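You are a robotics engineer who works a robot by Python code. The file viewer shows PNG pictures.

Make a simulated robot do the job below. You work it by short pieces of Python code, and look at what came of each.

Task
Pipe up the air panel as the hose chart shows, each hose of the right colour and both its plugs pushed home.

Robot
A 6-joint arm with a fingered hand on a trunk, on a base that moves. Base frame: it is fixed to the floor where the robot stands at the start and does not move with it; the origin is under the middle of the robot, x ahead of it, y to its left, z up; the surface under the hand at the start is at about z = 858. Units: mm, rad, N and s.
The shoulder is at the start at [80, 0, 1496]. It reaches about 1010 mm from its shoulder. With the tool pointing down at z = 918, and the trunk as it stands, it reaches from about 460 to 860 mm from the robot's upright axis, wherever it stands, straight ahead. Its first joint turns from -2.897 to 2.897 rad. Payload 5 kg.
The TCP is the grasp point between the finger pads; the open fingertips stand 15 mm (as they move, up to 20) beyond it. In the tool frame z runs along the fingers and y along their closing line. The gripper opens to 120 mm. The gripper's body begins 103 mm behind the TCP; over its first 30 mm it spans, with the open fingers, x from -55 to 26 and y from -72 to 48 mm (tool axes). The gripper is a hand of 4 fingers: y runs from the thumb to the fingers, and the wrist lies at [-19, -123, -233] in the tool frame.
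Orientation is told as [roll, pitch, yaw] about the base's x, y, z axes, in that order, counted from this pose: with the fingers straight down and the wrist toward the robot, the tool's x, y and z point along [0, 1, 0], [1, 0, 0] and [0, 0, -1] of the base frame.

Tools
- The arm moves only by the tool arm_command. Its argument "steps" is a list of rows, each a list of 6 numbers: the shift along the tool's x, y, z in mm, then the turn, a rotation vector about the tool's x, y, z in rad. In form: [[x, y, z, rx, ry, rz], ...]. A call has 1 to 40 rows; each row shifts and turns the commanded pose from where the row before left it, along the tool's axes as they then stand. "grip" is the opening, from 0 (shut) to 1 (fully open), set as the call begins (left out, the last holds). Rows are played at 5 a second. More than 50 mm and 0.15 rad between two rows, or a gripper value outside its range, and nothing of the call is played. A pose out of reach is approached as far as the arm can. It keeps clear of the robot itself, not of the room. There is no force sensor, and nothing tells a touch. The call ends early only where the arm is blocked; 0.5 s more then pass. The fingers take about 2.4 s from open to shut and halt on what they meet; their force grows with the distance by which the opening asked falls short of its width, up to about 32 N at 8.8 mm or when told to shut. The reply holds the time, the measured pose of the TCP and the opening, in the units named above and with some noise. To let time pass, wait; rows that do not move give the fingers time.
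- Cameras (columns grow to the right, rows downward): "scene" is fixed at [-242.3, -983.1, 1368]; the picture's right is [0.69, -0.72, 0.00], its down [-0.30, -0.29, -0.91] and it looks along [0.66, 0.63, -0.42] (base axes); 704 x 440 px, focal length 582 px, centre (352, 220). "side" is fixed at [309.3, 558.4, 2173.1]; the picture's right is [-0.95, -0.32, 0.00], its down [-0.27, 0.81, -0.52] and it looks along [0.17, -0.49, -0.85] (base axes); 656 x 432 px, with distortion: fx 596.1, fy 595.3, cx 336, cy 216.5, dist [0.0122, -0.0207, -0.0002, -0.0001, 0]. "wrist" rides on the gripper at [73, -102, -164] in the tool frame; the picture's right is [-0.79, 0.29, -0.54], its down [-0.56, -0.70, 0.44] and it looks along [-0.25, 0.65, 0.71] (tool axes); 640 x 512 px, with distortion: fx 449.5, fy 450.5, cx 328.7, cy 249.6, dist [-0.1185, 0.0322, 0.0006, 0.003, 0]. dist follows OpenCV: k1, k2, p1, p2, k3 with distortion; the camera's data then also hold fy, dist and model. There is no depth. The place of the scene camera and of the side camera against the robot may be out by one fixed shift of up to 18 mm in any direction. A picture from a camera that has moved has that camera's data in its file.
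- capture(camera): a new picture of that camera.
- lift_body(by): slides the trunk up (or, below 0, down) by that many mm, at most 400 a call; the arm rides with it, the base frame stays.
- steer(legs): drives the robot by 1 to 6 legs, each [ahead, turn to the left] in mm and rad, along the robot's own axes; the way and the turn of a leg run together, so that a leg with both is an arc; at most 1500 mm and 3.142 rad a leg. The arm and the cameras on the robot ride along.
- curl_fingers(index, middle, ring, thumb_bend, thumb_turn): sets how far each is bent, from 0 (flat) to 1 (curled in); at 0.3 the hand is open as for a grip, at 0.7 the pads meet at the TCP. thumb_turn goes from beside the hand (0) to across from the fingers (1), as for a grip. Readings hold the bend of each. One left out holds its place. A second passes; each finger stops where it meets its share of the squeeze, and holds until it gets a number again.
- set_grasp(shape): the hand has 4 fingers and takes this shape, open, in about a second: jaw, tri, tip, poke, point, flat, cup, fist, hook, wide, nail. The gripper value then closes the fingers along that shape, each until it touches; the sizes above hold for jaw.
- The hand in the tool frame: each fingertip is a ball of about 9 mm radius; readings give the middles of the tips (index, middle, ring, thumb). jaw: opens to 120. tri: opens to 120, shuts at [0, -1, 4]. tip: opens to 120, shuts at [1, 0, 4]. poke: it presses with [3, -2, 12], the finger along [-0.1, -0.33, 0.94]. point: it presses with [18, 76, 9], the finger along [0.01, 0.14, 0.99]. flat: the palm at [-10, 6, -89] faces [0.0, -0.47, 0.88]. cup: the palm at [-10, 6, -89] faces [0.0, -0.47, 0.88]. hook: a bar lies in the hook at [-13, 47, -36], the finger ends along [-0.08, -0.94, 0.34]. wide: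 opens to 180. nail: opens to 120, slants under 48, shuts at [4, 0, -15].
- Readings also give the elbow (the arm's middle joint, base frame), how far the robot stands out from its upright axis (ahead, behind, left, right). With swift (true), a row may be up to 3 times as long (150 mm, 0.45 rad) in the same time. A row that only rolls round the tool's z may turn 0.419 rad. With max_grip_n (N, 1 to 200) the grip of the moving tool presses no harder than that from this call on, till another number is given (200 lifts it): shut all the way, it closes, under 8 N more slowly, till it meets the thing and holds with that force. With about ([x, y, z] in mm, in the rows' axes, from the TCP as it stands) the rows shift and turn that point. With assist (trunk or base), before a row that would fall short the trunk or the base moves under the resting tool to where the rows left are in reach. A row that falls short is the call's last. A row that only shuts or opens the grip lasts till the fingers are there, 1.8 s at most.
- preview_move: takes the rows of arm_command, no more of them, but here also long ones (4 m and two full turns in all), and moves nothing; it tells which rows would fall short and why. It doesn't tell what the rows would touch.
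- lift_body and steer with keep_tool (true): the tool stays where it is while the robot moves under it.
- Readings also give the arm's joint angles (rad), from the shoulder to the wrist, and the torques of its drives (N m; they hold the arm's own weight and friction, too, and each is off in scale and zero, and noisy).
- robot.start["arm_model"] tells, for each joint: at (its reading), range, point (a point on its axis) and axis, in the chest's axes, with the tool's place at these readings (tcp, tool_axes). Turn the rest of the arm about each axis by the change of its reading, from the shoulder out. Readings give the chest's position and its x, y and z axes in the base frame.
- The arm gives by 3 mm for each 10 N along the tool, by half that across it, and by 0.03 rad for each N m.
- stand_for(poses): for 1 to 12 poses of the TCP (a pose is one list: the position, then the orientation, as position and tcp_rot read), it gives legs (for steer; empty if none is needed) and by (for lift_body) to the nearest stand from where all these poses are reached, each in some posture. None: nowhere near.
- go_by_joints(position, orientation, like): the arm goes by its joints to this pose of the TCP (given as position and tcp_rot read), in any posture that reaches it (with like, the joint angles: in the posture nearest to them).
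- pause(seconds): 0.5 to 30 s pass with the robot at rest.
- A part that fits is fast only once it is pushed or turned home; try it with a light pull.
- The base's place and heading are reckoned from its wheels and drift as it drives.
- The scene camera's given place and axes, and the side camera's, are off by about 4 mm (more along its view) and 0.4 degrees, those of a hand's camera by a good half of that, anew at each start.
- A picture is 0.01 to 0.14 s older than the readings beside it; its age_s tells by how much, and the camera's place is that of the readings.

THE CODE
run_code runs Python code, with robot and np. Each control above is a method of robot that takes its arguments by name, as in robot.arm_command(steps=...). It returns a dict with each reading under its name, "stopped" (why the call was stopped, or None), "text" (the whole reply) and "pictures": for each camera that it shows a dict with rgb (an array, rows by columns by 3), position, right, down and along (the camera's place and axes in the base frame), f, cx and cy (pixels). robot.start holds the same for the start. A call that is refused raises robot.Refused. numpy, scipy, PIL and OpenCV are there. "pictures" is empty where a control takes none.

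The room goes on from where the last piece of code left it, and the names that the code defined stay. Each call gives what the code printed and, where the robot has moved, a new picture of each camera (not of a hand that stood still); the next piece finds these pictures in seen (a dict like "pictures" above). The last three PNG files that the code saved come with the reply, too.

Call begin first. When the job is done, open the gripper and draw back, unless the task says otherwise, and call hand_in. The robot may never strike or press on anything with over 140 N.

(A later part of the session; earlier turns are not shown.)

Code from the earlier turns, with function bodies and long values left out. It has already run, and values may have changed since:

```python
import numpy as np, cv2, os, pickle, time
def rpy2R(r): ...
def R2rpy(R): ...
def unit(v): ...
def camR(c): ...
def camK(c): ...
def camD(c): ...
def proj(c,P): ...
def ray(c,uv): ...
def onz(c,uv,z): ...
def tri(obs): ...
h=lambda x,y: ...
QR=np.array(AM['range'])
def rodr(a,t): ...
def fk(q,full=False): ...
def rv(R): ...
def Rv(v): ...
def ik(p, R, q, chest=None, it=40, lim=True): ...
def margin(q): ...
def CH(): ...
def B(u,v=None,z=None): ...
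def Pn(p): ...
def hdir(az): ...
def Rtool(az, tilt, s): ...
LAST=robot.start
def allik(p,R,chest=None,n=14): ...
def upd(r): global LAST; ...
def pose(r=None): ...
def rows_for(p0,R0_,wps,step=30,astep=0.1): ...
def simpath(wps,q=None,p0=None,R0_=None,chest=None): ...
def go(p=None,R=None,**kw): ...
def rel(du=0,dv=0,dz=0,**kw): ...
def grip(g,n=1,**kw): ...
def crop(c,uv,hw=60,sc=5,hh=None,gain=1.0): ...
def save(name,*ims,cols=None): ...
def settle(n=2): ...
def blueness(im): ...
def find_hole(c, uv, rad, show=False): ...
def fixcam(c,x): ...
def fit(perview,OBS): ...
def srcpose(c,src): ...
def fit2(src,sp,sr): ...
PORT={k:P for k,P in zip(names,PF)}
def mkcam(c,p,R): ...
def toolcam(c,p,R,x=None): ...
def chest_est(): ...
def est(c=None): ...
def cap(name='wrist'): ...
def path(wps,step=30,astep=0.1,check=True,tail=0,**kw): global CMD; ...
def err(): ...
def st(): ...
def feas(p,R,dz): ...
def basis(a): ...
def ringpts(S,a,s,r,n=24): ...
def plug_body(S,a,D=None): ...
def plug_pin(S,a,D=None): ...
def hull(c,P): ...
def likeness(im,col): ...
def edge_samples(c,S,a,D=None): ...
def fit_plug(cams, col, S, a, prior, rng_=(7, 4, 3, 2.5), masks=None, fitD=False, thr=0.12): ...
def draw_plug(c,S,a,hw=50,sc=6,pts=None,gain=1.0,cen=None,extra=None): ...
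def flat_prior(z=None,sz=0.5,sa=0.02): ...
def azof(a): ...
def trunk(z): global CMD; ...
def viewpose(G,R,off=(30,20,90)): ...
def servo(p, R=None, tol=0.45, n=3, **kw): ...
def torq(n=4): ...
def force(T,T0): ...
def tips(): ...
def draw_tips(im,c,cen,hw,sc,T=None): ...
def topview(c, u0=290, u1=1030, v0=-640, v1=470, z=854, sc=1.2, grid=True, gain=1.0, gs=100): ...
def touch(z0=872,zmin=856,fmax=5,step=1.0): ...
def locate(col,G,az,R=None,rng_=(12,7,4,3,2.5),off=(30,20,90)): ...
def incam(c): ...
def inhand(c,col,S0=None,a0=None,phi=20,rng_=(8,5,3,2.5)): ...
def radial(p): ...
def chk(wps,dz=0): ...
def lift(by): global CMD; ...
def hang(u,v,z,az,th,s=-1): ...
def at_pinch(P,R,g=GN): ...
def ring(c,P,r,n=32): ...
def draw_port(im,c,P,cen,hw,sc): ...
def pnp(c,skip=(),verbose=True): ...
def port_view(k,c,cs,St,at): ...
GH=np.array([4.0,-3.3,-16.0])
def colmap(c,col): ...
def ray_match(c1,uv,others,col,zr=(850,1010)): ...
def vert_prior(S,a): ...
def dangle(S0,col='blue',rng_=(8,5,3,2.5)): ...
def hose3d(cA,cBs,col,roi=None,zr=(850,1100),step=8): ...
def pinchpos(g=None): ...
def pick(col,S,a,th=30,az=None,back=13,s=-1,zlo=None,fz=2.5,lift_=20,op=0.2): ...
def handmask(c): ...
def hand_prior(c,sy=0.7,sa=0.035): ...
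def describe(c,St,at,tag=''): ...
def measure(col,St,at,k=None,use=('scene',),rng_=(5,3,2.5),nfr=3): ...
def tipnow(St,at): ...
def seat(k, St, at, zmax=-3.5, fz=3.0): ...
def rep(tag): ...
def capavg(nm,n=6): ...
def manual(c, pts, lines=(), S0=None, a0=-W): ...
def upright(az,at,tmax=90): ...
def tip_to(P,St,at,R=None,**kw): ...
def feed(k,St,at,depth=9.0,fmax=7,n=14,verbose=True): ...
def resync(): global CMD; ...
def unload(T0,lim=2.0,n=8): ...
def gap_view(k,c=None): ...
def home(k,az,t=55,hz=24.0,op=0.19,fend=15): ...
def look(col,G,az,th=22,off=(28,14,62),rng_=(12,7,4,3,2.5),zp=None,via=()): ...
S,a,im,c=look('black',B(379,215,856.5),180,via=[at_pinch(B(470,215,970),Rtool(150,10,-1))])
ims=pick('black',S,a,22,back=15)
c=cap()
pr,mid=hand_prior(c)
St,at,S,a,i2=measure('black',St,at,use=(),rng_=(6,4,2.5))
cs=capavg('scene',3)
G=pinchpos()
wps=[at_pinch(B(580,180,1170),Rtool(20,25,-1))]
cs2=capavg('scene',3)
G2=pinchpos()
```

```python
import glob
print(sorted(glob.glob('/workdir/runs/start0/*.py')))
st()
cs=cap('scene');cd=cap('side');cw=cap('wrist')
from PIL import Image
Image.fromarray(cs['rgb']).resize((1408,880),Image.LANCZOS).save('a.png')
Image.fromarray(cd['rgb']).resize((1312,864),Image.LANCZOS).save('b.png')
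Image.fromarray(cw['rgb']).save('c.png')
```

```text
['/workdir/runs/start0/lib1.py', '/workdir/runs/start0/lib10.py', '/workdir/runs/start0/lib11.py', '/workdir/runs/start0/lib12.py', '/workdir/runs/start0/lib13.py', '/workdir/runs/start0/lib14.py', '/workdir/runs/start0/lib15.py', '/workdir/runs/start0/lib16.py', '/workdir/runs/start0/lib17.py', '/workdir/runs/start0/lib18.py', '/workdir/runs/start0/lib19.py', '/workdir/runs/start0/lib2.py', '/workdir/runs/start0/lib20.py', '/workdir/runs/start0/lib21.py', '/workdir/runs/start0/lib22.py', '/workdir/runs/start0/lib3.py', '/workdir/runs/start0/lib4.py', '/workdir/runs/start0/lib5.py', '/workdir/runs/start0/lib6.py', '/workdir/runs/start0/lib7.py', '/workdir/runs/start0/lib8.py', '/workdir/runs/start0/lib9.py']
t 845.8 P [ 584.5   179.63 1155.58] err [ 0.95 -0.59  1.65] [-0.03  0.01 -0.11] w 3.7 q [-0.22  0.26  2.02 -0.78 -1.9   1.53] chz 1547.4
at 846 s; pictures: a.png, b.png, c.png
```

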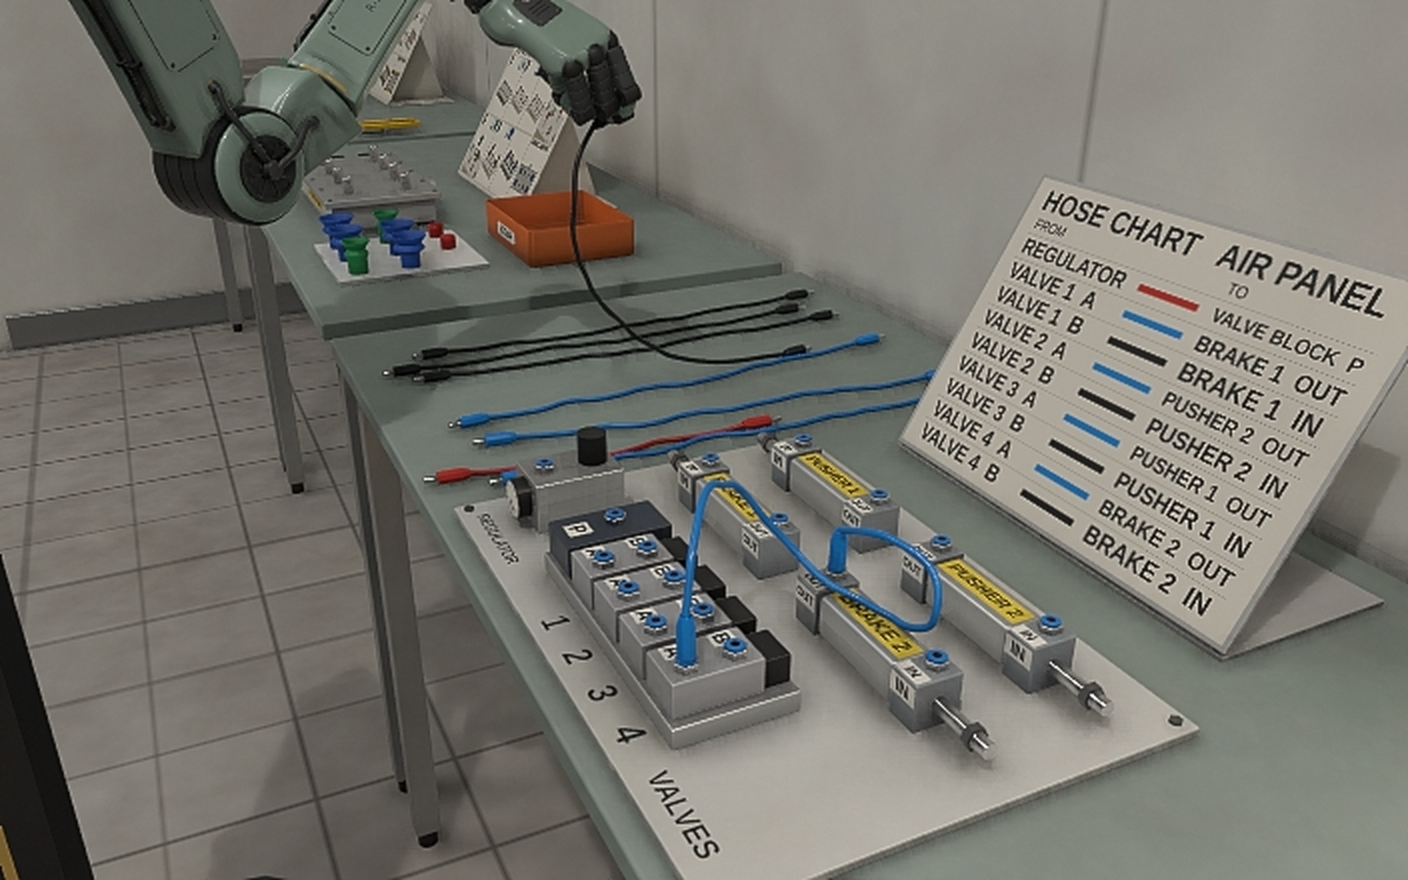

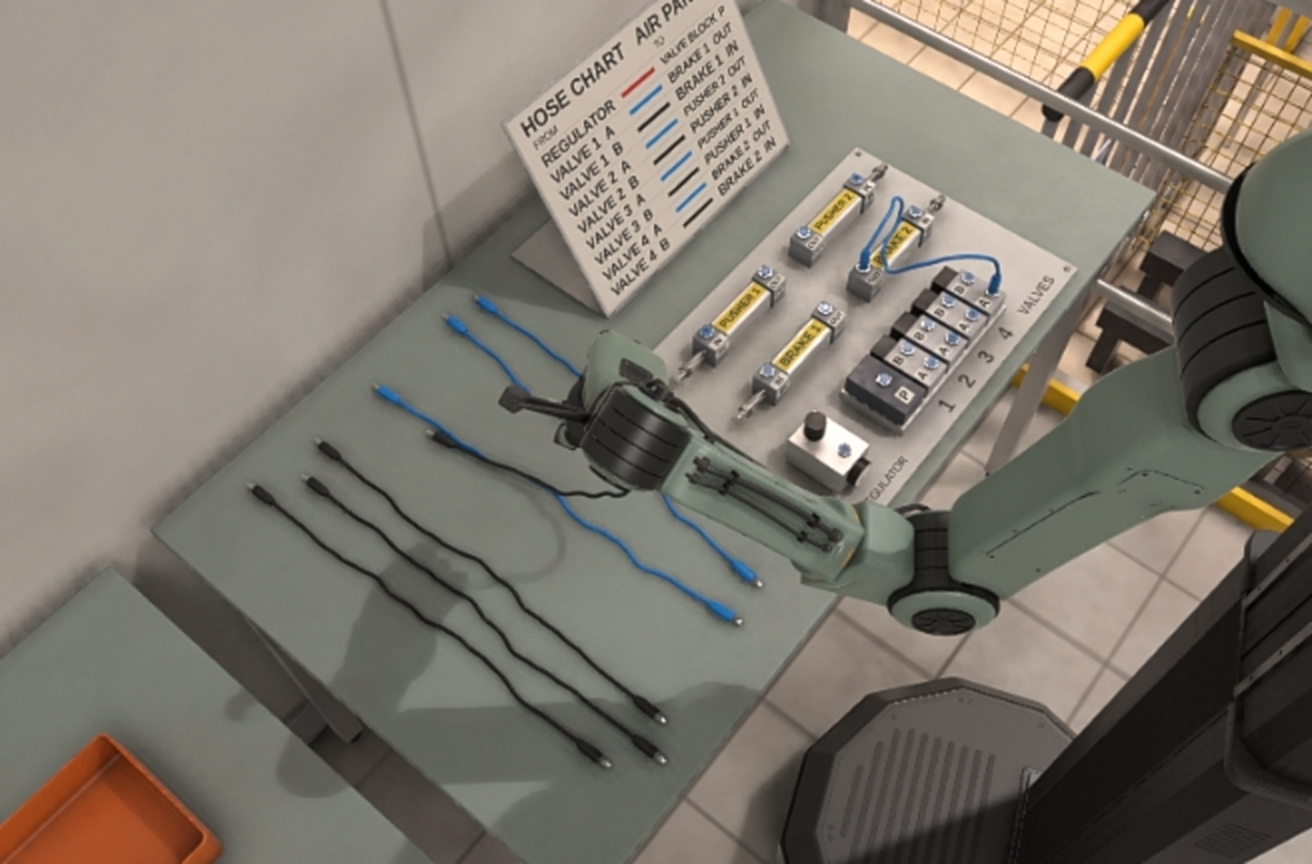

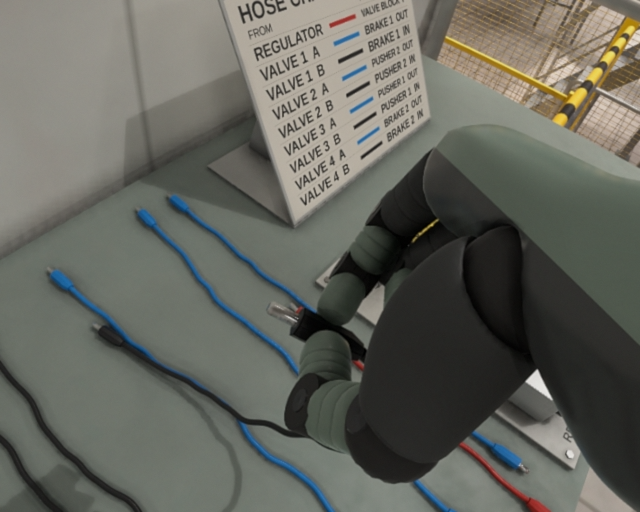

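```python
import re
srcs={}
for i in range(1,23):
    s=open(f'/workdir/runs/start0/lib{i}.py').read()
    for m in re.finditer(r'^def (\w+)\(.*?(?=^\S|\Z)',s,flags=re.S|re.M): pass
    import ast
    t=ast.parse(s)
    for n in t.body:
        if isinstance(n,ast.FunctionDef): srcs[n.name]=(i,ast.get_source_segment(s,n))
tot=''
for kx,(i,s) in srcs.items(): tot+=f'#{i}\n'+s+'\n'
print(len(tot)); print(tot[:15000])
```

```text
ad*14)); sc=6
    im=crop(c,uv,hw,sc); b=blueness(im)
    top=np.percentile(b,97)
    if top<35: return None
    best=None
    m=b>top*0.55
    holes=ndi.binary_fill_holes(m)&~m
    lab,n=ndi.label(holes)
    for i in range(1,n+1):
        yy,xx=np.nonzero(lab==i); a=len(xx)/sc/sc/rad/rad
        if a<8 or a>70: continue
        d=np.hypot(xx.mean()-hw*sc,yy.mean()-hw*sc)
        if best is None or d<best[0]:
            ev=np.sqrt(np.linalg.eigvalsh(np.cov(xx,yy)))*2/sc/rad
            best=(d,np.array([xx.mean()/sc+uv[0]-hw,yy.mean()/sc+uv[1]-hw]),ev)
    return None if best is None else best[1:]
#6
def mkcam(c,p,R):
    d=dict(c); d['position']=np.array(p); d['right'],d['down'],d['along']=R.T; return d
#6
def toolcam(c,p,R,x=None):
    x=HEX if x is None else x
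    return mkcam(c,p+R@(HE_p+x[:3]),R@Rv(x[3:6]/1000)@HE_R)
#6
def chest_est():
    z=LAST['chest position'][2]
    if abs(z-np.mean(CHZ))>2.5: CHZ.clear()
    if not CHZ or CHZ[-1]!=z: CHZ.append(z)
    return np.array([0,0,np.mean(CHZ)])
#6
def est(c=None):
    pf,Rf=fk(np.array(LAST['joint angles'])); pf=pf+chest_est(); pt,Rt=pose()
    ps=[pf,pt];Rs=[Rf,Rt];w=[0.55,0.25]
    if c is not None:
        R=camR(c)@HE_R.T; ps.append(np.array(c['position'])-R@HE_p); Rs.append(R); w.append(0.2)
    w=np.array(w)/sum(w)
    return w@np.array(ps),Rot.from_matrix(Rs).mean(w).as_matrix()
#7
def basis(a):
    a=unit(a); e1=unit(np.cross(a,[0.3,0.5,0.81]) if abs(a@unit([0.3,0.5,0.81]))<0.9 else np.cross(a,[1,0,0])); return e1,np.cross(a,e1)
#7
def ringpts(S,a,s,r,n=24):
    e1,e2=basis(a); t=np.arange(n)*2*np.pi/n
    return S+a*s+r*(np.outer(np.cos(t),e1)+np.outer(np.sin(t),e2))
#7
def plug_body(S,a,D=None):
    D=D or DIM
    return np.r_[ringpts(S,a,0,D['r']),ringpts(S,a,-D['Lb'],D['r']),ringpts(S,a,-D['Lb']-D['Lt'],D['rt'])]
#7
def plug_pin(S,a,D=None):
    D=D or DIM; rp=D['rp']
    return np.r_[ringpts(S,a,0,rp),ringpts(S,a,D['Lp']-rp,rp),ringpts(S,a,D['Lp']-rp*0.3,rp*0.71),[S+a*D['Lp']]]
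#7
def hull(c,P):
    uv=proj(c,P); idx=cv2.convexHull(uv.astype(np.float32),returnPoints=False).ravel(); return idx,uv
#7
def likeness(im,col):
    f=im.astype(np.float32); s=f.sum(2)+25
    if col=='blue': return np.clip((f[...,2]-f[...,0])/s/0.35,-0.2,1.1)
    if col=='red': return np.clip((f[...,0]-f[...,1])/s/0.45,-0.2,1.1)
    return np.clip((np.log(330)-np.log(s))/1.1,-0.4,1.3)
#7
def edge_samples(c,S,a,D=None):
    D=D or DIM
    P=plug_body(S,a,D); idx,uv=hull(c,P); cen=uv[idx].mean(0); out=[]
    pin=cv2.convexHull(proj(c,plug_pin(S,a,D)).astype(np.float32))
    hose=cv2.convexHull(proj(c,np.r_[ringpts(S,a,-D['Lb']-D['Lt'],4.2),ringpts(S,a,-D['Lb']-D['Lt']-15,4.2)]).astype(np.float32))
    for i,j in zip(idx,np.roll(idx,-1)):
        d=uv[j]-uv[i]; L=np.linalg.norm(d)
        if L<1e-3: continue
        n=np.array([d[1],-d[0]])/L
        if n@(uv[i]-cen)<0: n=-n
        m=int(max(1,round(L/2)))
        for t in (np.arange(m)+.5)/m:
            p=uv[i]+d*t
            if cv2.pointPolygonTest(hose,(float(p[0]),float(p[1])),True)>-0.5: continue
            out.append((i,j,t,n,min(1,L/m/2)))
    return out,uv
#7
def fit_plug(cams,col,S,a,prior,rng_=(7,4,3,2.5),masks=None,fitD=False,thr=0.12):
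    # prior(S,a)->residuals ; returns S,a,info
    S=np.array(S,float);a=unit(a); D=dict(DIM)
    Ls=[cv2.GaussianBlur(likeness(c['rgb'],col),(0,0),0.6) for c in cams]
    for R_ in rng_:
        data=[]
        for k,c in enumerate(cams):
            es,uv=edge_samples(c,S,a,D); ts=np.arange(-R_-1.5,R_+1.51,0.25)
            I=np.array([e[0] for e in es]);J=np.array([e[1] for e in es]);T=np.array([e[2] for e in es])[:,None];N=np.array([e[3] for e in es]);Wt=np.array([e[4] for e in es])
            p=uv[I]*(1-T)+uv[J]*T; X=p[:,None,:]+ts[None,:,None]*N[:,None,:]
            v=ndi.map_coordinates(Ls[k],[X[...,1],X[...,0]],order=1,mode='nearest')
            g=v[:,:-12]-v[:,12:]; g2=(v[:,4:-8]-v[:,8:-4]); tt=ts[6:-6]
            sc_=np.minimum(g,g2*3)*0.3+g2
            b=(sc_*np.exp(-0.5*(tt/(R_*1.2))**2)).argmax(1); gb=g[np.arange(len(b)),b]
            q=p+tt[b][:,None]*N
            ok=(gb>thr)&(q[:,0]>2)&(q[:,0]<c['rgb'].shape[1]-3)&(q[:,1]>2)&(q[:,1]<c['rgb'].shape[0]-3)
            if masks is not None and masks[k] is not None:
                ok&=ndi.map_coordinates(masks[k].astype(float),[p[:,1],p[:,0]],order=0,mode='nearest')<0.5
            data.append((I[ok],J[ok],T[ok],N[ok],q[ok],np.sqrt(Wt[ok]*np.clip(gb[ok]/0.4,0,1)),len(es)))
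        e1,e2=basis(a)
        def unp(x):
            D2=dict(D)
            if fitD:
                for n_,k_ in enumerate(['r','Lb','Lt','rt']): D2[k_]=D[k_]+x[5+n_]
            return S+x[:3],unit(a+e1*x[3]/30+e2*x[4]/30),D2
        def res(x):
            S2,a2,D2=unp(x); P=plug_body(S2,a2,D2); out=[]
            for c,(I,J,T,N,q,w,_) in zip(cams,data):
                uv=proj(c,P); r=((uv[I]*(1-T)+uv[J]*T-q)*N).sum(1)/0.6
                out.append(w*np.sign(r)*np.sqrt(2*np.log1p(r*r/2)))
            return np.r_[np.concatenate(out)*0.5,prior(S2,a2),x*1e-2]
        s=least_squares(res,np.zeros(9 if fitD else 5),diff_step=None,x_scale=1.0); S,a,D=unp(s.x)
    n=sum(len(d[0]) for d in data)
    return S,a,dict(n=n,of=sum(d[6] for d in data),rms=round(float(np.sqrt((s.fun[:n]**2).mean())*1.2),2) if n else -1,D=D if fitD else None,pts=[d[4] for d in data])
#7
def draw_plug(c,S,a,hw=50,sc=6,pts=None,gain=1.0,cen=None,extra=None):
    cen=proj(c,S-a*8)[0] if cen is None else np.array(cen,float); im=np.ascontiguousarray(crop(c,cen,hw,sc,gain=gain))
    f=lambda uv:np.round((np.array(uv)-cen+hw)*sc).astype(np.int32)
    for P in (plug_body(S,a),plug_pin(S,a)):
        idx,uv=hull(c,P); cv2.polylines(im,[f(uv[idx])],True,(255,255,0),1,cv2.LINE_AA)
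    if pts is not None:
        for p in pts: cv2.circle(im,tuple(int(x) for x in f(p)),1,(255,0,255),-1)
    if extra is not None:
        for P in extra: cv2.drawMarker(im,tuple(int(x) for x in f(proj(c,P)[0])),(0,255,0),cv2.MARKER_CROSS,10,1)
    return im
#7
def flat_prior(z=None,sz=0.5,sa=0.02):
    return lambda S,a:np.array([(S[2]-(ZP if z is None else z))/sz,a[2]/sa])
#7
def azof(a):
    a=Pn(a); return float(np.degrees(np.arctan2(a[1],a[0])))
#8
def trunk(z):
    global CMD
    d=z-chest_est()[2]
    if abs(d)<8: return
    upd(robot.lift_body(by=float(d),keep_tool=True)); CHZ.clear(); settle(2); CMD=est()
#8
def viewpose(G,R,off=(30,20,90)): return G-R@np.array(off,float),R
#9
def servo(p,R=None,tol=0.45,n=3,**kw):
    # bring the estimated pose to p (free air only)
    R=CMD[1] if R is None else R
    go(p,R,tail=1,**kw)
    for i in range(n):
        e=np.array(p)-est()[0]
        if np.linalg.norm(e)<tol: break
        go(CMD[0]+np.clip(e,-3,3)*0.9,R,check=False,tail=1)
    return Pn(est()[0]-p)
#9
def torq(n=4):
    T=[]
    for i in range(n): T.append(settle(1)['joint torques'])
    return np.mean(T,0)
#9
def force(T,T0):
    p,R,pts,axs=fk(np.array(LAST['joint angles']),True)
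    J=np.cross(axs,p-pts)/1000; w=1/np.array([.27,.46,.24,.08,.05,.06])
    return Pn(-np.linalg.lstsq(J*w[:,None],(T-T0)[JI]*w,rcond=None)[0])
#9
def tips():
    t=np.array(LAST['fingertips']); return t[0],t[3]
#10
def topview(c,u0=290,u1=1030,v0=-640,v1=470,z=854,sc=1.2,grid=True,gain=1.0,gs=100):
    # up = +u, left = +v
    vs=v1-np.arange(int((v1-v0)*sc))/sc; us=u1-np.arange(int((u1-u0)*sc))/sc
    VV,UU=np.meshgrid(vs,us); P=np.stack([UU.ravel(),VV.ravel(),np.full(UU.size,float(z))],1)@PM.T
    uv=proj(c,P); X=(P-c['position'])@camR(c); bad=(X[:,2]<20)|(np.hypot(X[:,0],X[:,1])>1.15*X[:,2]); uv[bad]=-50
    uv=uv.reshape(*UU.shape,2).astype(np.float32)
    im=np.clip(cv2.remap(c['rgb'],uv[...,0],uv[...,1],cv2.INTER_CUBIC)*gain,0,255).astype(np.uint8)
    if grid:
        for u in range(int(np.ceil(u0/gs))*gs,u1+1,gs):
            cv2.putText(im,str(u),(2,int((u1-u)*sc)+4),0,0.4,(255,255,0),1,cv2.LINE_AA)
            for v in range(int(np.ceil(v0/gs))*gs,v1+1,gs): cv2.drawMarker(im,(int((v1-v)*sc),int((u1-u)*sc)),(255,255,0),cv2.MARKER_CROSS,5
at 846 s; pictures: none, as the robot has not moved
```

```python
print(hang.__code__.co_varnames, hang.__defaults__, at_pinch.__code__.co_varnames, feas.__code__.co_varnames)
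h=hang(530,62,1420,60,70); print(Pn(h[0]))
w1=[(B(560,170,1380),Rtool(60,55,-1)),hang(540,120,1470,60,70)]
for dz in (0,50,100): chk(w1,dz)
w2=w1+[hang(530,62,1470,60,70),hang(530,62,1400,60,70)]
for dz in (0,50,100): chk(w2,dz)
St,at,S,a,ims=measure('black',St,at,use=())
save('a',*ims)
print(LAST['fingertips'])
```

```text
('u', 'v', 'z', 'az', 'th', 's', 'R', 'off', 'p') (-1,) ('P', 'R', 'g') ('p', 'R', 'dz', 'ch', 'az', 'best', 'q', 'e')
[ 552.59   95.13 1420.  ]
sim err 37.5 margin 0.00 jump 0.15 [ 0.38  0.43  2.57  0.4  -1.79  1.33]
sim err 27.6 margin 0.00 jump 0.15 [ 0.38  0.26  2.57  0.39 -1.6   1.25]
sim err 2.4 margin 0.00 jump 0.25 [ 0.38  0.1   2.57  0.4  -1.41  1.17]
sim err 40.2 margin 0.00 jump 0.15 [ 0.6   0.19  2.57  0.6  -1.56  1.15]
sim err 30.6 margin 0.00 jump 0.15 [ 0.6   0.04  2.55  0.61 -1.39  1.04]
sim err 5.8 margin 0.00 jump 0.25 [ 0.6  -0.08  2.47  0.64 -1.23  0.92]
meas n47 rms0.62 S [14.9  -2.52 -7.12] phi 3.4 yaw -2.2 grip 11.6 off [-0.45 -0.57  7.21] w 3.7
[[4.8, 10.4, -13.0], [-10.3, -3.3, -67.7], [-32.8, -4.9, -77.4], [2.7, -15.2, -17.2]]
at 846 s; pictures: a.png
```

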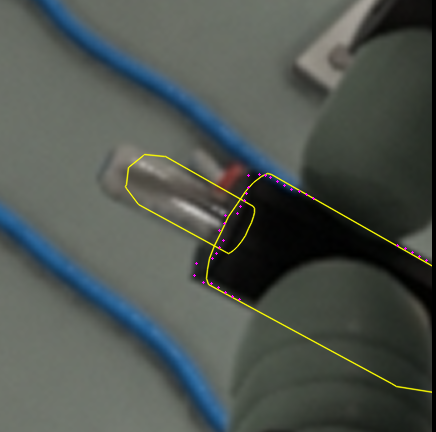

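```python
print(feas(*at_pinch(PORT['4B']+[0,0,30],Rtool(-135,45,1),GH),0))
def ftab(P,azs,ts,dzs,s=1):
    for dz in dzs:
        print('trunk',round(chest_est()[2]+dz))
        for t in ts:
            print('  t',t,[ (az,feas(*at_pinch(P,Rtool(az,t,s),GH),dz)) for az in azs])
ftab(PORT['4B']+[0,0,30],(-160,-135,-110,-90),(45,),(-150,-75,0,75,130))
ftab(B(550,-295,915),(-110,-90,-70),(45,),(-150,-75,0,75,130))
print(robot.start['text'][:1500])
```

```text
(array([ 0.99,  0.17,  0.  ,  1.55, -0.79, -1.13, -0.  ]), array([ 139.4 ,  -89.99, 1101.69]))
trunk 1397
  t 45 [(-160, (array([ 0.94,  0.43,  0.  ,  1.62, -0.96, -1.7 ,  0.05]), array([ 201.38, -164.63,  992.14]))), (-135, (array([ 0.99,  0.26,  0.  ,  1.88, -0.71, -1.44, -0.3 ]), array([ 158.62, -119.12,  962.96]))), (-110, (array([ 1.13,  0.15,  0.  ,  2.04, -0.28, -1.25, -0.75]), array([122.14, -88.94, 949.23]))), (-90, (array([ 1.29,  0.13,  0.  ,  2.07,  0.16, -1.24, -1.19]), array([104.91, -85.45, 947.01])))]
trunk 1472
  t 45 [(-160, (array([ 0.94,  0.38,  0.  ,  1.47, -0.95, -1.58,  0.21]), array([ 190.86, -150.36, 1057.45]))), (-135, (array([ 0.99,  0.2 ,  0.  ,  1.73, -0.74, -1.29, -0.16]), array([ 145.09,  -98.6 , 1029.67]))), (-110, (array([ 1.13,  0.08,  0.  ,  1.89, -0.31, -1.04, -0.68]), array([ 109.9 ,  -63.09, 1018.19]))), (-90, (array([ 1.29,  0.05,  0.  ,  1.92,  0.18, -1.02, -1.23]), array([  96.69,  -57.28, 1016.56])))]
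trunk 1547
  t 45 [(-160, (array([ 0.94,  0.37,  0.  ,  1.27, -0.96, -1.46,  0.38]), array([ 188.31, -146.89, 1130.27]))), (-135, (array([ 0.99,  0.17,  0.  ,  1.55, -0.79, -1.13, -0.  ]), array([ 139.4 ,  -89.99, 1101.69]))), (-110, (array([ 1.13,  0.05,  0.  ,  1.71, -0.36, -0.84, -0.6 ]), array([ 104.36,  -51.41, 1091.16]))), (-90, (array([ 1.29,  0.02,  0.  ,  1.74,  0.21, -0.8 , -1.28]), array([  92.95,  -44.49, 1089.81])))]
trunk 1622
  t 45 [(-160, (array([ 0.94,  0.41,  0.  ,  0.98, -0.99, -1.32,  0.59]), array([ 196.72, -158.3 , 1212.7 ]))), (-135, (array([ 0.99,  0.19,  0.  ,  1.31, -0.89, -0.98,  0.19]), array([ 142.64,  -94.89, 1178.35]))), (-110, (array([ 1.13,  0.05,  0.  ,  1.48, -0.46, -0.64, -0.46]), array([ 105.79,  -54.42, 1166.64]))), (-90, (array([ 1.29,  0.03,  0.  ,  1.51,  0.28, -0.59, -1.36]), array([  93.8 ,  -47.39, 1165.16])))]
trunk 1677
  t 45 [(-160, (array([ 0.94,  0.5 ,  0.  ,  0.65, -1.06, -1.2 ,  0.81]), array([ 216.24, -184.79, 1287.86]))), (-135, (array([ 0.99,  0.23,  0.  ,  1.08, -1.  , -0.88,  0.38]), array([ 152.29, -109.51, 1238.86]))), (-110, (array([ 1.13,  0.09,  0.  ,  1.27, -0.6 , -0.49, -0.3 ]), array([ 111.83,  -67.16, 1224.  ]))), (-90, (array([ 1.29,  0.06,  0.  ,  1.3 ,  0.37, -0.43, -1.48]), array([  97.63,  -60.52, 1222.07])))]
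trunk 1397
  t 45 [(-110, (array([ 0.71,  0.2 ,  0.  ,  1.87, -0.62, -1.31, -0.37]), array([171.58, -78.1 , 955.33]))), (-90, (array([ 0.83,  0.12,  0.  ,  1.98, -0.24, -1.16, -0.77]), array([139.33, -64.86, 946.76]))), (-70, (array([ 0.99,  0.11,  0.  ,  2.  ,  0.21, -1.16, -1.25]), array([124.61, -67.71, 945.32])))]
trunk 1472
  t 45 [(-110, (array([ 0.71,  0.15,  0.  ,  1.71, -0.66, -1.14, -0.23]), array([ 156.24,  -65.  , 1024.67]))), (-90, (array([ 0.83,  0.07,  0.  ,  1.82, -0.28, -0.95, -0.71]), array([ 124.19,  -48.29, 1017.46]))), (-70, (array([ 0.99,  0.05,  0.  ,  1.84,  0.24, -0.94, -1.31]), array([ 112.05,  -48.63, 1016.35])))]
trunk 1547
  t 45 [(-110, (array([ 0.71,  0.14,  0.  ,  1.5 , -0.74, -0.97, -0.07]), array([ 152.36,  -61.69, 1098.41]))), (-90, (array([ 0.83,  0.05,  0.  ,  1.62, -0.33, -0.74, -0.62]), array([ 119.69,  -43.36, 1091.42]))), (-70, (array([ 0.99,  0.03,  0.  ,  1.64,  0.29, -0.73, -1.38]), array([ 108.24,  -42.85, 1090.41])))]
trunk 1622
  t 45 [(-110, (array([ 0.71,  0.17,  0.  ,  1.24, -0.88, -0.81,  0.14]), array([ 161.65,  -69.61, 1176.54]))), (-90, (array([ 0.83,  0.08,  0.  ,  1.36, -0.45, -0.53, -0.48]), array([ 126.55,  -50.86, 1168.04]))), (-70, (array([ 0.99,  0.06,  0.  ,  1.39,  0.4 , -0.52, -1.51]), array([ 113.67,  -51.09, 1166.79])))]
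trunk 1677
  t 45 [(-110, (array([ 0.71,  0.23,  0.  ,  0.98, -1.05, -0.7 ,  0.38]), array([ 179.98,  -85.25, 1238.91]))), (-90, (array([ 0.83,  0.13,  0.  ,  1.13, -0.65, -0.37, -0.26]), array([ 140.51,  -66.14, 1227.15]))), (-70, (array([ 0.99,  0.11,  0.  ,  1.16,  0.58, -0.36, -1.71]), array([ 124.79,  -67.98, 1225.38])))]
time: 0.0
position: [489.1, -521.9, 1144.4]
tcp_rot: [0.001, 0.001, 0.0]
gripper_width: 119.5
shape: jaw
bend: [0.3, 0.3, 0.3, 0.3, 0.97]
fingertips: [[7.5, 67.9, 4.8], [-13.8, 69.5, 5.4], [-35.9, 68.5, 0.2], [-0.5, -69.0, 2.3]]
joint angles: [1.084, 0.75, 0.0, 1.398, 0.574, -1.773, -0.857]
joint torques: [-0.76, 24.17, 1.13, 8.52, 1.48, 1.17, 0.1]
elbow: [223.5, -272.0, 1225.7]
trunk travel left (down, up): [-775.0, 65.0]
robot x, y, heading: [2.6, -0.9, -0.002]
stands out: [581.0, 296.0, 338.0, 596.0]
chest position: [-0.4, -1.1, 1495.3]
chest axes: [[1.0, 0.0, -0.0001], [0.0, 1.0, 0.0002], [0.0001, -0.0002, 1.0]]
at 846 s; pictures: none, as the robot has not moved
```

```python
def ok(p,R,dz=0):
    r=feas(p,R,dz)
    if r is None: return '--'
    q,el=r; return '%.2f'%margin(q)
for z in (1300,1400,1450):
  print('z',z)
  for th in (25,40,55,70):
    print('  th',th,[(az,ok(*hang(540,70,z,az,th))) for az in (0,20,40,60,80,100)])
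print(QR)
```

```text
z 1300
  th 25 [(0, '--'), (20, '--'), (40, '--'), (60, '--'), (80, '--'), (100, '--')]
  th 40 [(0, '--'), (20, '--'), (40, '--'), (60, '--'), (80, '--'), (100, '--')]
  th 55 [(0, '0.14'), (20, '0.04'), (40, '--'), (60, '0.01'), (80, '0.14'), (100, '0.13')]
  th 70 [(0, '0.17'), (20, '0.01'), (40, '--'), (60, '0.04'), (80, '0.21'), (100, '0.28')]
z 1400
  th 25 [(0, '--'), (20, '--'), (40, '--'), (60, '--'), (80, '--'), (100, '--')]
  th 40 [(0, '--'), (20, '--'), (40, '--'), (60, '--'), (80, '--'), (100, '--')]
  th 55 [(0, '0.01'), (20, '--'), (40, '--'), (60, '--'), (80, '0.02'), (100, '0.03')]
  th 70 [(0, '0.09'), (20, '--'), (40, '--'), (60, '--'), (80, '0.13'), (100, '0.22')]
z 1450
  th 25 [(0, '--'), (20, '--'), (40, '--'), (60, '--'), (80, '--'), (100, '--')]
  th 40 [(0, '--'), (20, '--'), (40, '--'), (60, '--'), (80, '--'), (100, '--')]
  th 55 [(0, '--'), (20, '--'), (40, '--'), (60, '--'), (80, '--'), (100, '--')]
  th 70 [(0, '0.09'), (20, '--'), (40, '--'), (60, '--'), (80, '0.13'), (100, '0.20')]
[[-2.86  2.86]
 [-1.15  2.16]
 [ 0.    0.  ]
 [ 0.03  2.57]
 [-2.86  2.86]
 [-2.01  2.01]
 [-3.    3.  ]]
at 846 s; pictures: none, as the robot has not moved
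```

```python
for z in (1400,1460):
  print('z',z)
  for th in (80,90,105,120,135):
    print('  th',th,[(az,ok(*hang(540,70,z,az,th))) for az in (-20,0,20,40,60,80,100)])
for (az,th) in [(80,90),(90,90),(80,110)]:
    w1=[(B(620,190,1230),Rtool(50,50,-1)),(B(610,180,1340),Rtool(70,70,-1)),hang(580,140,1450,az,th),hang(535,65,1450,az,th),hang(535,65,1400,az,th)]
    print(az,th); chk(w1)
```

```text
z 1400
  th 80 [(-20, '0.29'), (0, '0.08'), (20, '--'), (40, '--'), (60, '--'), (80, '0.16'), (100, '0.34')]
  th 90 [(-20, '0.34'), (0, '0.10'), (20, '--'), (40, '--'), (60, '--'), (80, '0.20'), (100, '0.45')]
  th 105 [(-20, '--'), (0, '0.18'), (20, '0.03'), (40, '--'), (60, '0.08'), (80, '0.27'), (100, '0.51')]
  th 120 [(-20, '0.52'), (0, '0.31'), (20, '0.09'), (40, '0.13'), (60, '0.19'), (80, '0.35'), (100, '--')]
  th 135 [(-20, '0.61'), (0, '0.46'), (20, '0.33'), (40, '0.27'), (60, '--'), (80, '--'), (100, '--')]
z 1460
  th 80 [(-20, '0.29'), (0, '0.06'), (20, '--'), (40, '--'), (60, '--'), (80, '0.14'), (100, '0.33')]
  th 90 [(-20, '0.29'), (0, '0.05'), (20, '--'), (40, '--'), (60, '--'), (80, '0.16'), (100, '0.41')]
  th 105 [(-20, '--'), (0, '0.11'), (20, '--'), (40, '--'), (60, '0.00'), (80, '0.20'), (100, '0.45')]
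  th 120 [(-20, '--'), (0, '0.21'), (20, '0.06'), (40, '0.01'), (60, '0.09'), (80, '0.25'), (100, '--')]
  th 135 [(-20, '0.54'), (0, '0.35'), (20, '0.21'), (40, '--'), (60, '0.19'), (80, '0.31'), (100, '--')]
80 90
sim err 0.0 margin 0.18 jump 0.15 [ 0.79  0.12  2.31  1.28 -1.33  0.9 ]
90 90
sim err 0.0 margin 0.18 jump 0.15 [ 0.81  0.2   2.19  1.43 -1.45  0.84]
80 110
sim err 0.0 margin 0.18 jump 0.15 [ 0.78 -0.01  2.18  1.57 -1.07  0.76]
at 846 s; pictures: none, as the robot has not moved
```

```python
def views(u0=290,u1=1030,v0=-640,v1=470):
    cs=cap('scene');cd=cap('side')
    save('a',crop(cs,(352,220),352,1.6,hh=220)); return cs,cd
w1=[(B(630,190,1230),Rtool(50,50,-1)),(B(650,180,1340),Rtool(70,75,-1)),hang(640,160,1450,85,95)]
chk(w1); path(w1,step=25,astep=0.1,tail=3)
st(); c=cap(); save('a',crop(c,(318,328),60,4,gain=1.5))
```

```text
sim err 0.0 margin 0.18 jump 0.14 [ 0.5   0.36  2.07  1.15 -1.14  0.98]
t 850.6 P [ 646.94  181.91 1449.93] err [ 1.83 -2.14 -0.07] [ 0.35  0.21 -0.04] w 3.5 q [ 0.5   0.36  2.06  1.15 -1.14  0.98] chz 1547.4
at 851 s; pictures: scene, wrist, side, a.png
```

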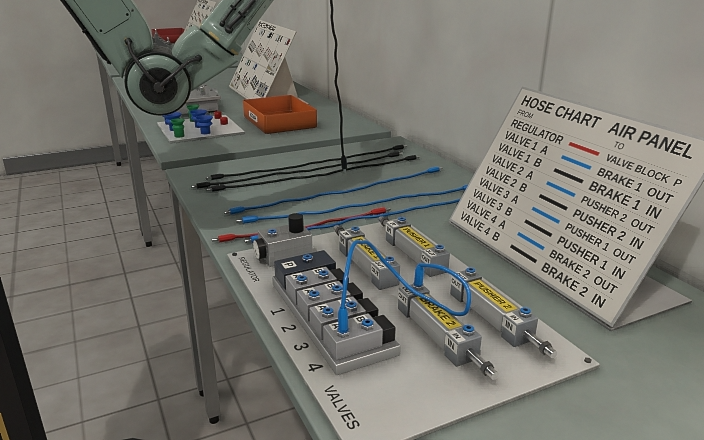

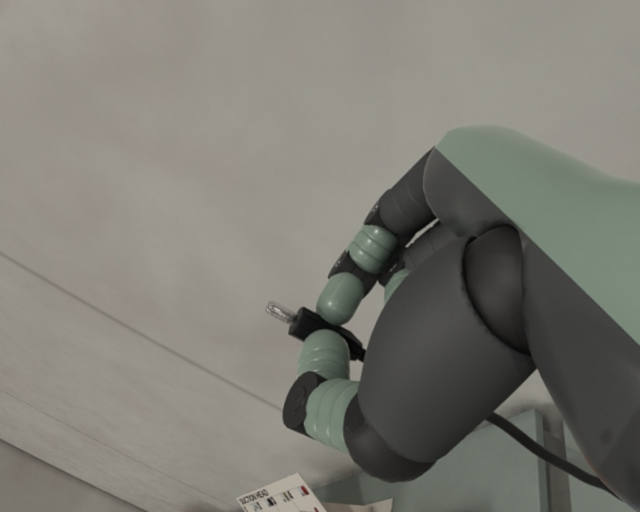

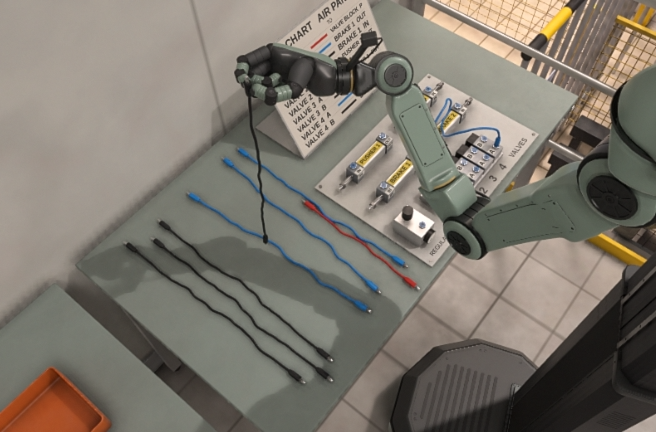

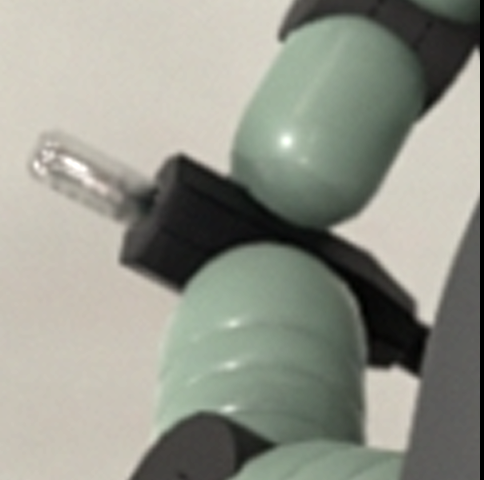

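```python
St,at,S,a,ims=measure('black',St,at,use=())
cs=cap('scene');cd=cap('side')
print(Pn(S),Pn(a))
save('a',ims[0],crop(cs,(344,165),24,9),crop(cd,(264,236),24,9))
P,r=tri([(cs,(344.5,172)),(cd,(265,241))]);print(Pn(P),r)
```

```text
meas n47 rms0.36 S [17.36 -3.05 -6.91] phi 4.9 yaw -2.6 grip 13.5 off [-0.59 -0.52  6.56] w 3.5
[ 643.11  173.59 1466.23] [-0.04 -0.    1.  ]
[681.21 176.14 895.52] [1.0, 1.0]
at 854 s; pictures: a.png
```

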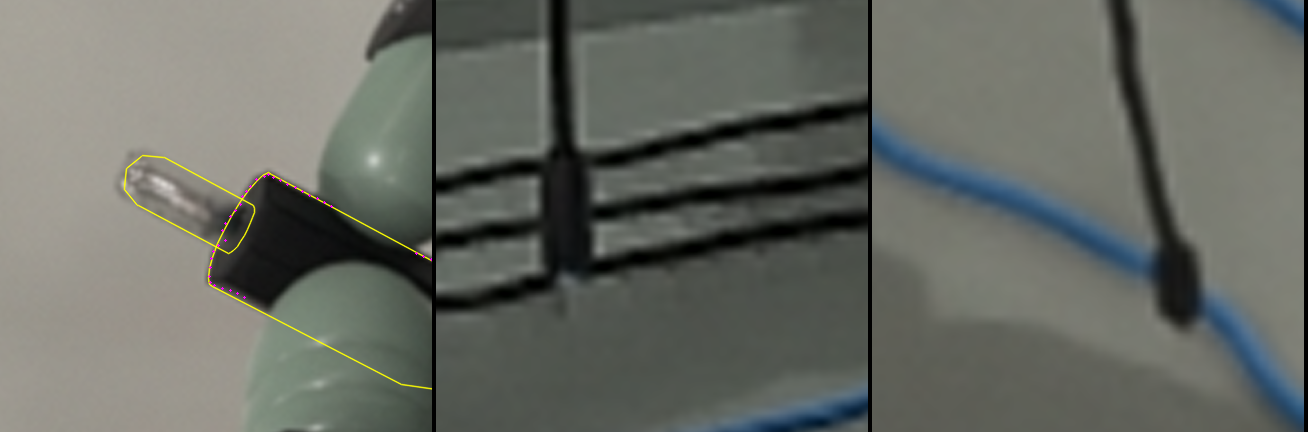

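```python
save('a',topview(cd,300,1030,-300,460,z=853,sc=1.5,gs=50))
for u in (495,510):
  for az in (85,100):
    print(u,az,chk([(B(u,70,1450),Rtool(az,95,-1)),(B(u,70,1400),Rtool(az,95,-1))]))
```

```text
sim err 0.0 margin 0.19 jump 0.09 [ 0.92  0.06  2.31  1.5  -1.41  0.85]
495 85 True
sim err 0.0 margin 0.39 jump 0.07 [ 0.9   0.21  2.11  1.67 -1.58  0.81]
495 100 True
sim err 0.0 margin 0.23 jump 0.08 [ 0.89  0.09  2.27  1.48 -1.39  0.85]
510 85 True
sim err 0.0 margin 0.43 jump 0.09 [ 0.88  0.23  2.07  1.66 -1.57  0.79]
510 100 True
at 854 s; pictures: a.png
```

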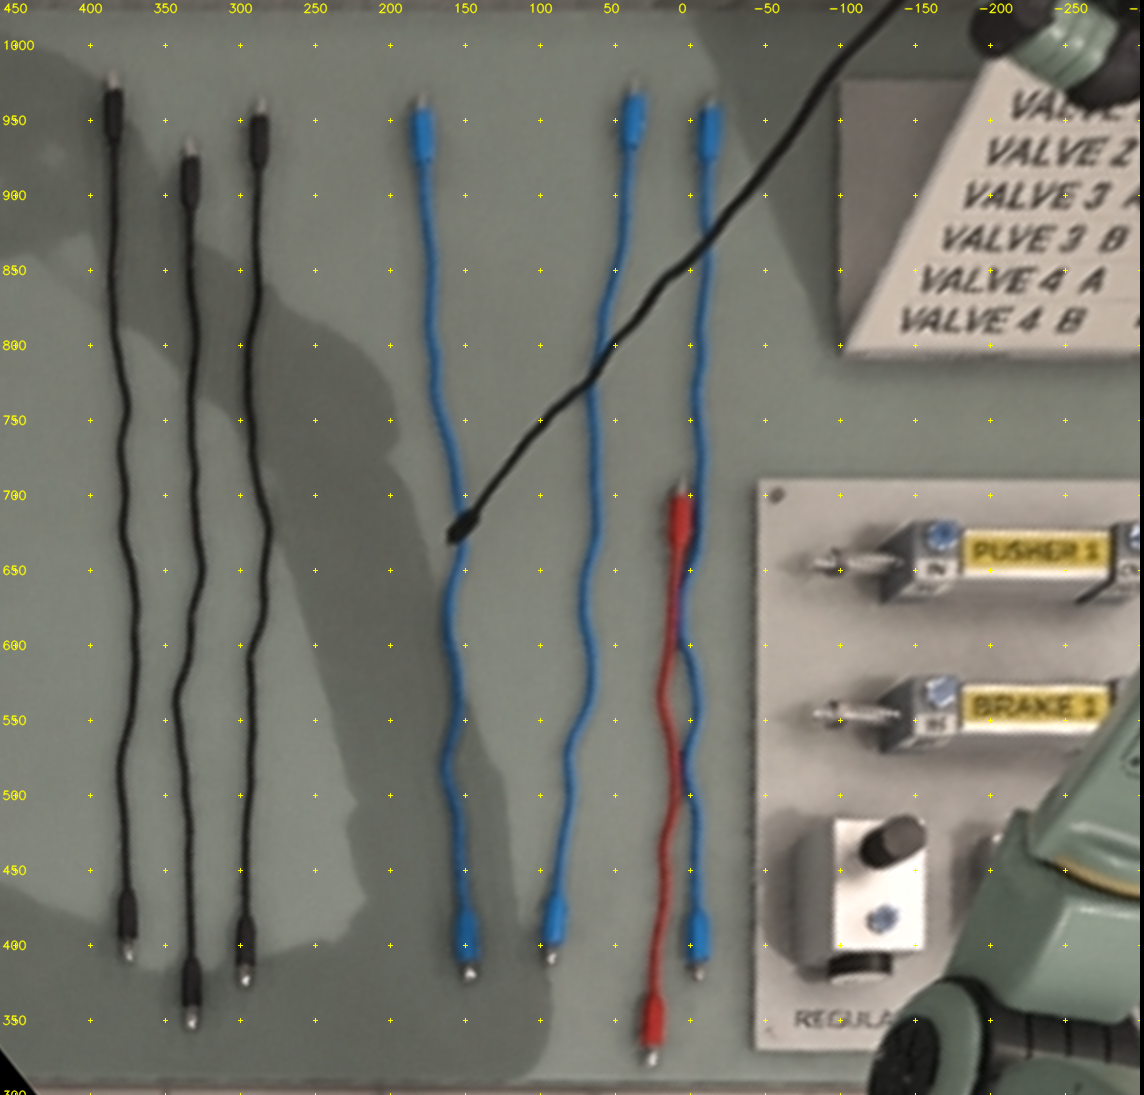

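```python
def Ry(yaz,tilt):
    # tool y toward azimuth yaz; tilt>0: s=+1 (pin down side), tilt<0: s=-1
    return Rtool(yaz-90,tilt,1)
print(np.abs(Ry(-5,-95)-Rtool(85,95,-1)).max())
def W_(u,v,z,yaz,tilt): return at_pinch(B(u,v,z),Ry(yaz,tilt),GH)
lay=[W_(490,55,1450,0,-95),W_(490,50,1410,0,-95),W_(495,-5,1370,0,-90),W_(510,-95,1300,0,-75),W_(520,-160,1215,0,-45),W_(520,-200,1140,-10,-5),W_(490,-250,1070,-30,30),W_(440,-300,1010,-45,45)]
for i in range(1,len(lay)+1): chk(lay[:i])
```

```text
5.551115123125783e-17
sim err 0.0 margin 0.25 jump 0.07 [ 0.92  0.2   2.31  1.55 -1.47  0.99]
sim err 0.0 margin 0.25 jump 0.07 [ 0.93  0.13  2.25  1.57 -1.47  0.86]
sim err 0.0 margin 0.25 jump 0.07 [ 1.04  0.17  2.11  1.6  -1.61  0.71]
sim err 0.0 margin 0.19 jump 0.08 [ 1.17  0.31  1.87  1.49 -1.82  0.42]
sim err 0.0 margin 0.09 jump 0.08 [ 1.18  0.38  1.82  1.07 -1.92 -0.01]
sim err 0.0 margin 0.09 jump 0.10 [ 1.01  0.22  2.08  0.36 -1.72 -0.3 ]
sim err 0.0 margin 0.09 jump 0.11 [ 0.73  0.06  2.   -0.51 -1.42 -0.13]
sim err 0.0 margin 0.09 jump 0.11 [ 0.72  0.06  1.73 -0.88 -1.38  0.13]
at 854 s; pictures: none, as the robot has not moved
```

```python
path(lay[:1],step=12,tail=10)
cs=cap('scene');cd=cap('side')
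G=B(520,55,893)
save('a',crop(cs,proj(cs,G)[0],30,7),crop(cd,proj(cd,G)[0],30,7))
print(proj(cs,G),proj(cd,G)); st()
```

```text
[[301.35 201.71]] [[347.2  243.96]]
t 859.4 P [ 495.72   70.58 1449.16] err [ 2.42 -0.71  1.75] [0.19 0.24 0.21] w 3.5 q [ 0.91  0.21  2.31  1.54 -1.47  1.  ] chz 1547.4
at 861 s; pictures: scene, wrist, side, a.png
```

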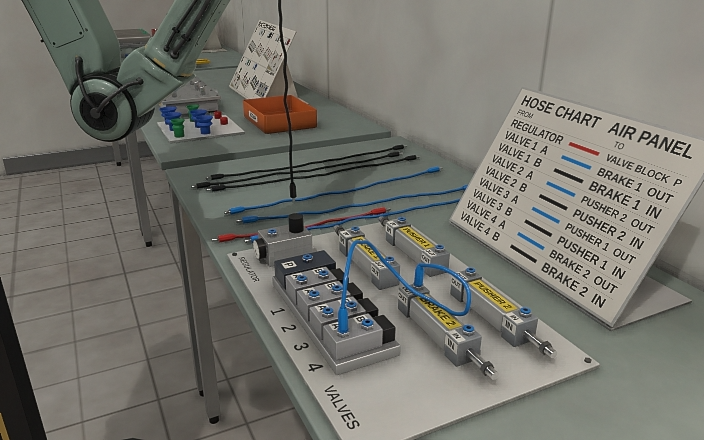

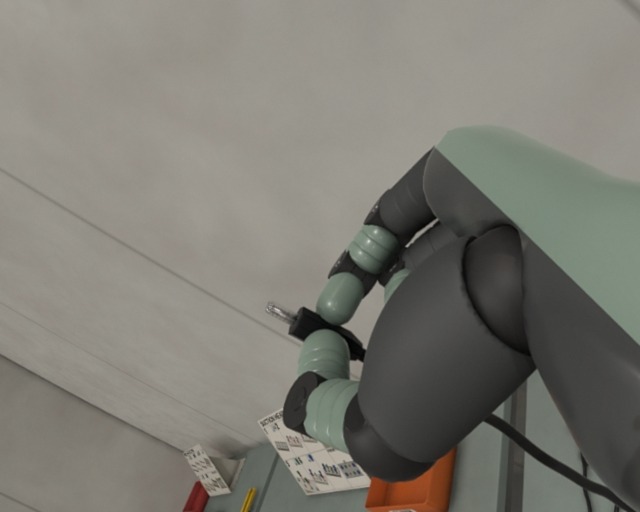

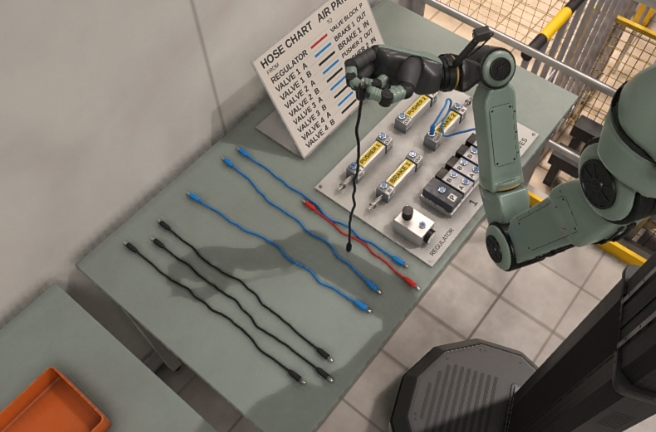

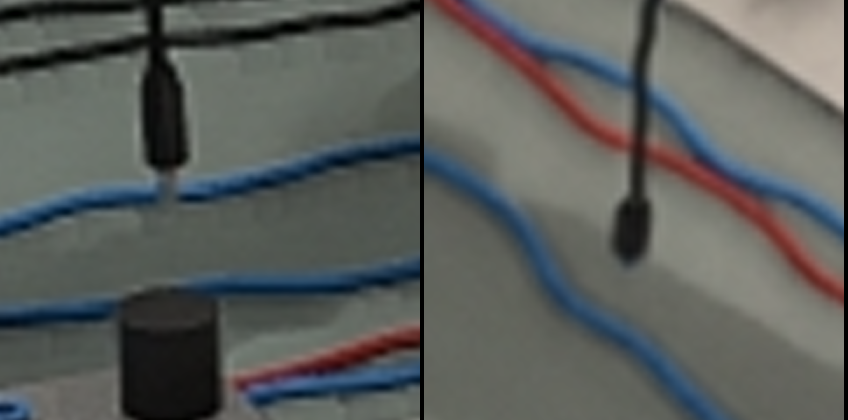

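```python
settle(10)
path([W_(490,52,1408,0,-95)],step=8,tail=1)
path(lay[2:5],step=18,astep=0.08,tail=2)
st()
```

```text
t 870.1 P [ 522.86 -151.44 1201.61] err [-0.44  0.07  0.75] [0.08 0.3  0.08] w 3.7 q [ 1.18  0.38  1.82  1.07 -1.93 -0.  ] chz 1547.4
at 870 s; pictures: scene, wrist, side
```

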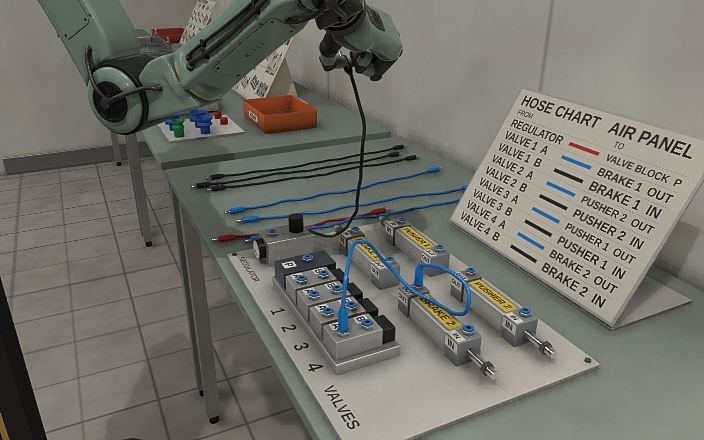

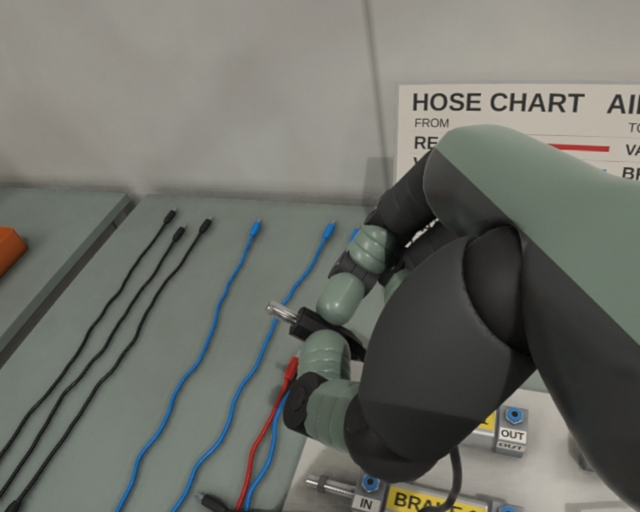

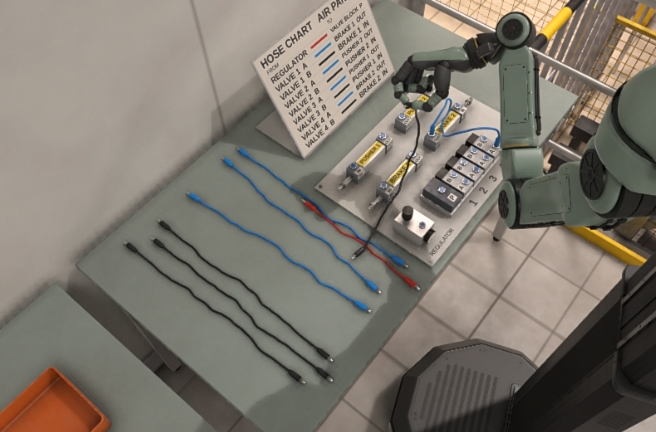

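```python
path(lay[5:7],step=18,astep=0.08,tail=2)
st()
```

```text
t 874.2 P [ 486.48 -262.76 1059.83] err [-0.64 -1.18  1.68] [0.18 0.13 0.09] w 3.9 q [ 0.73  0.07  2.   -0.5  -1.43 -0.14] chz 1547.4
at 874 s; pictures: scene, wrist, side
```

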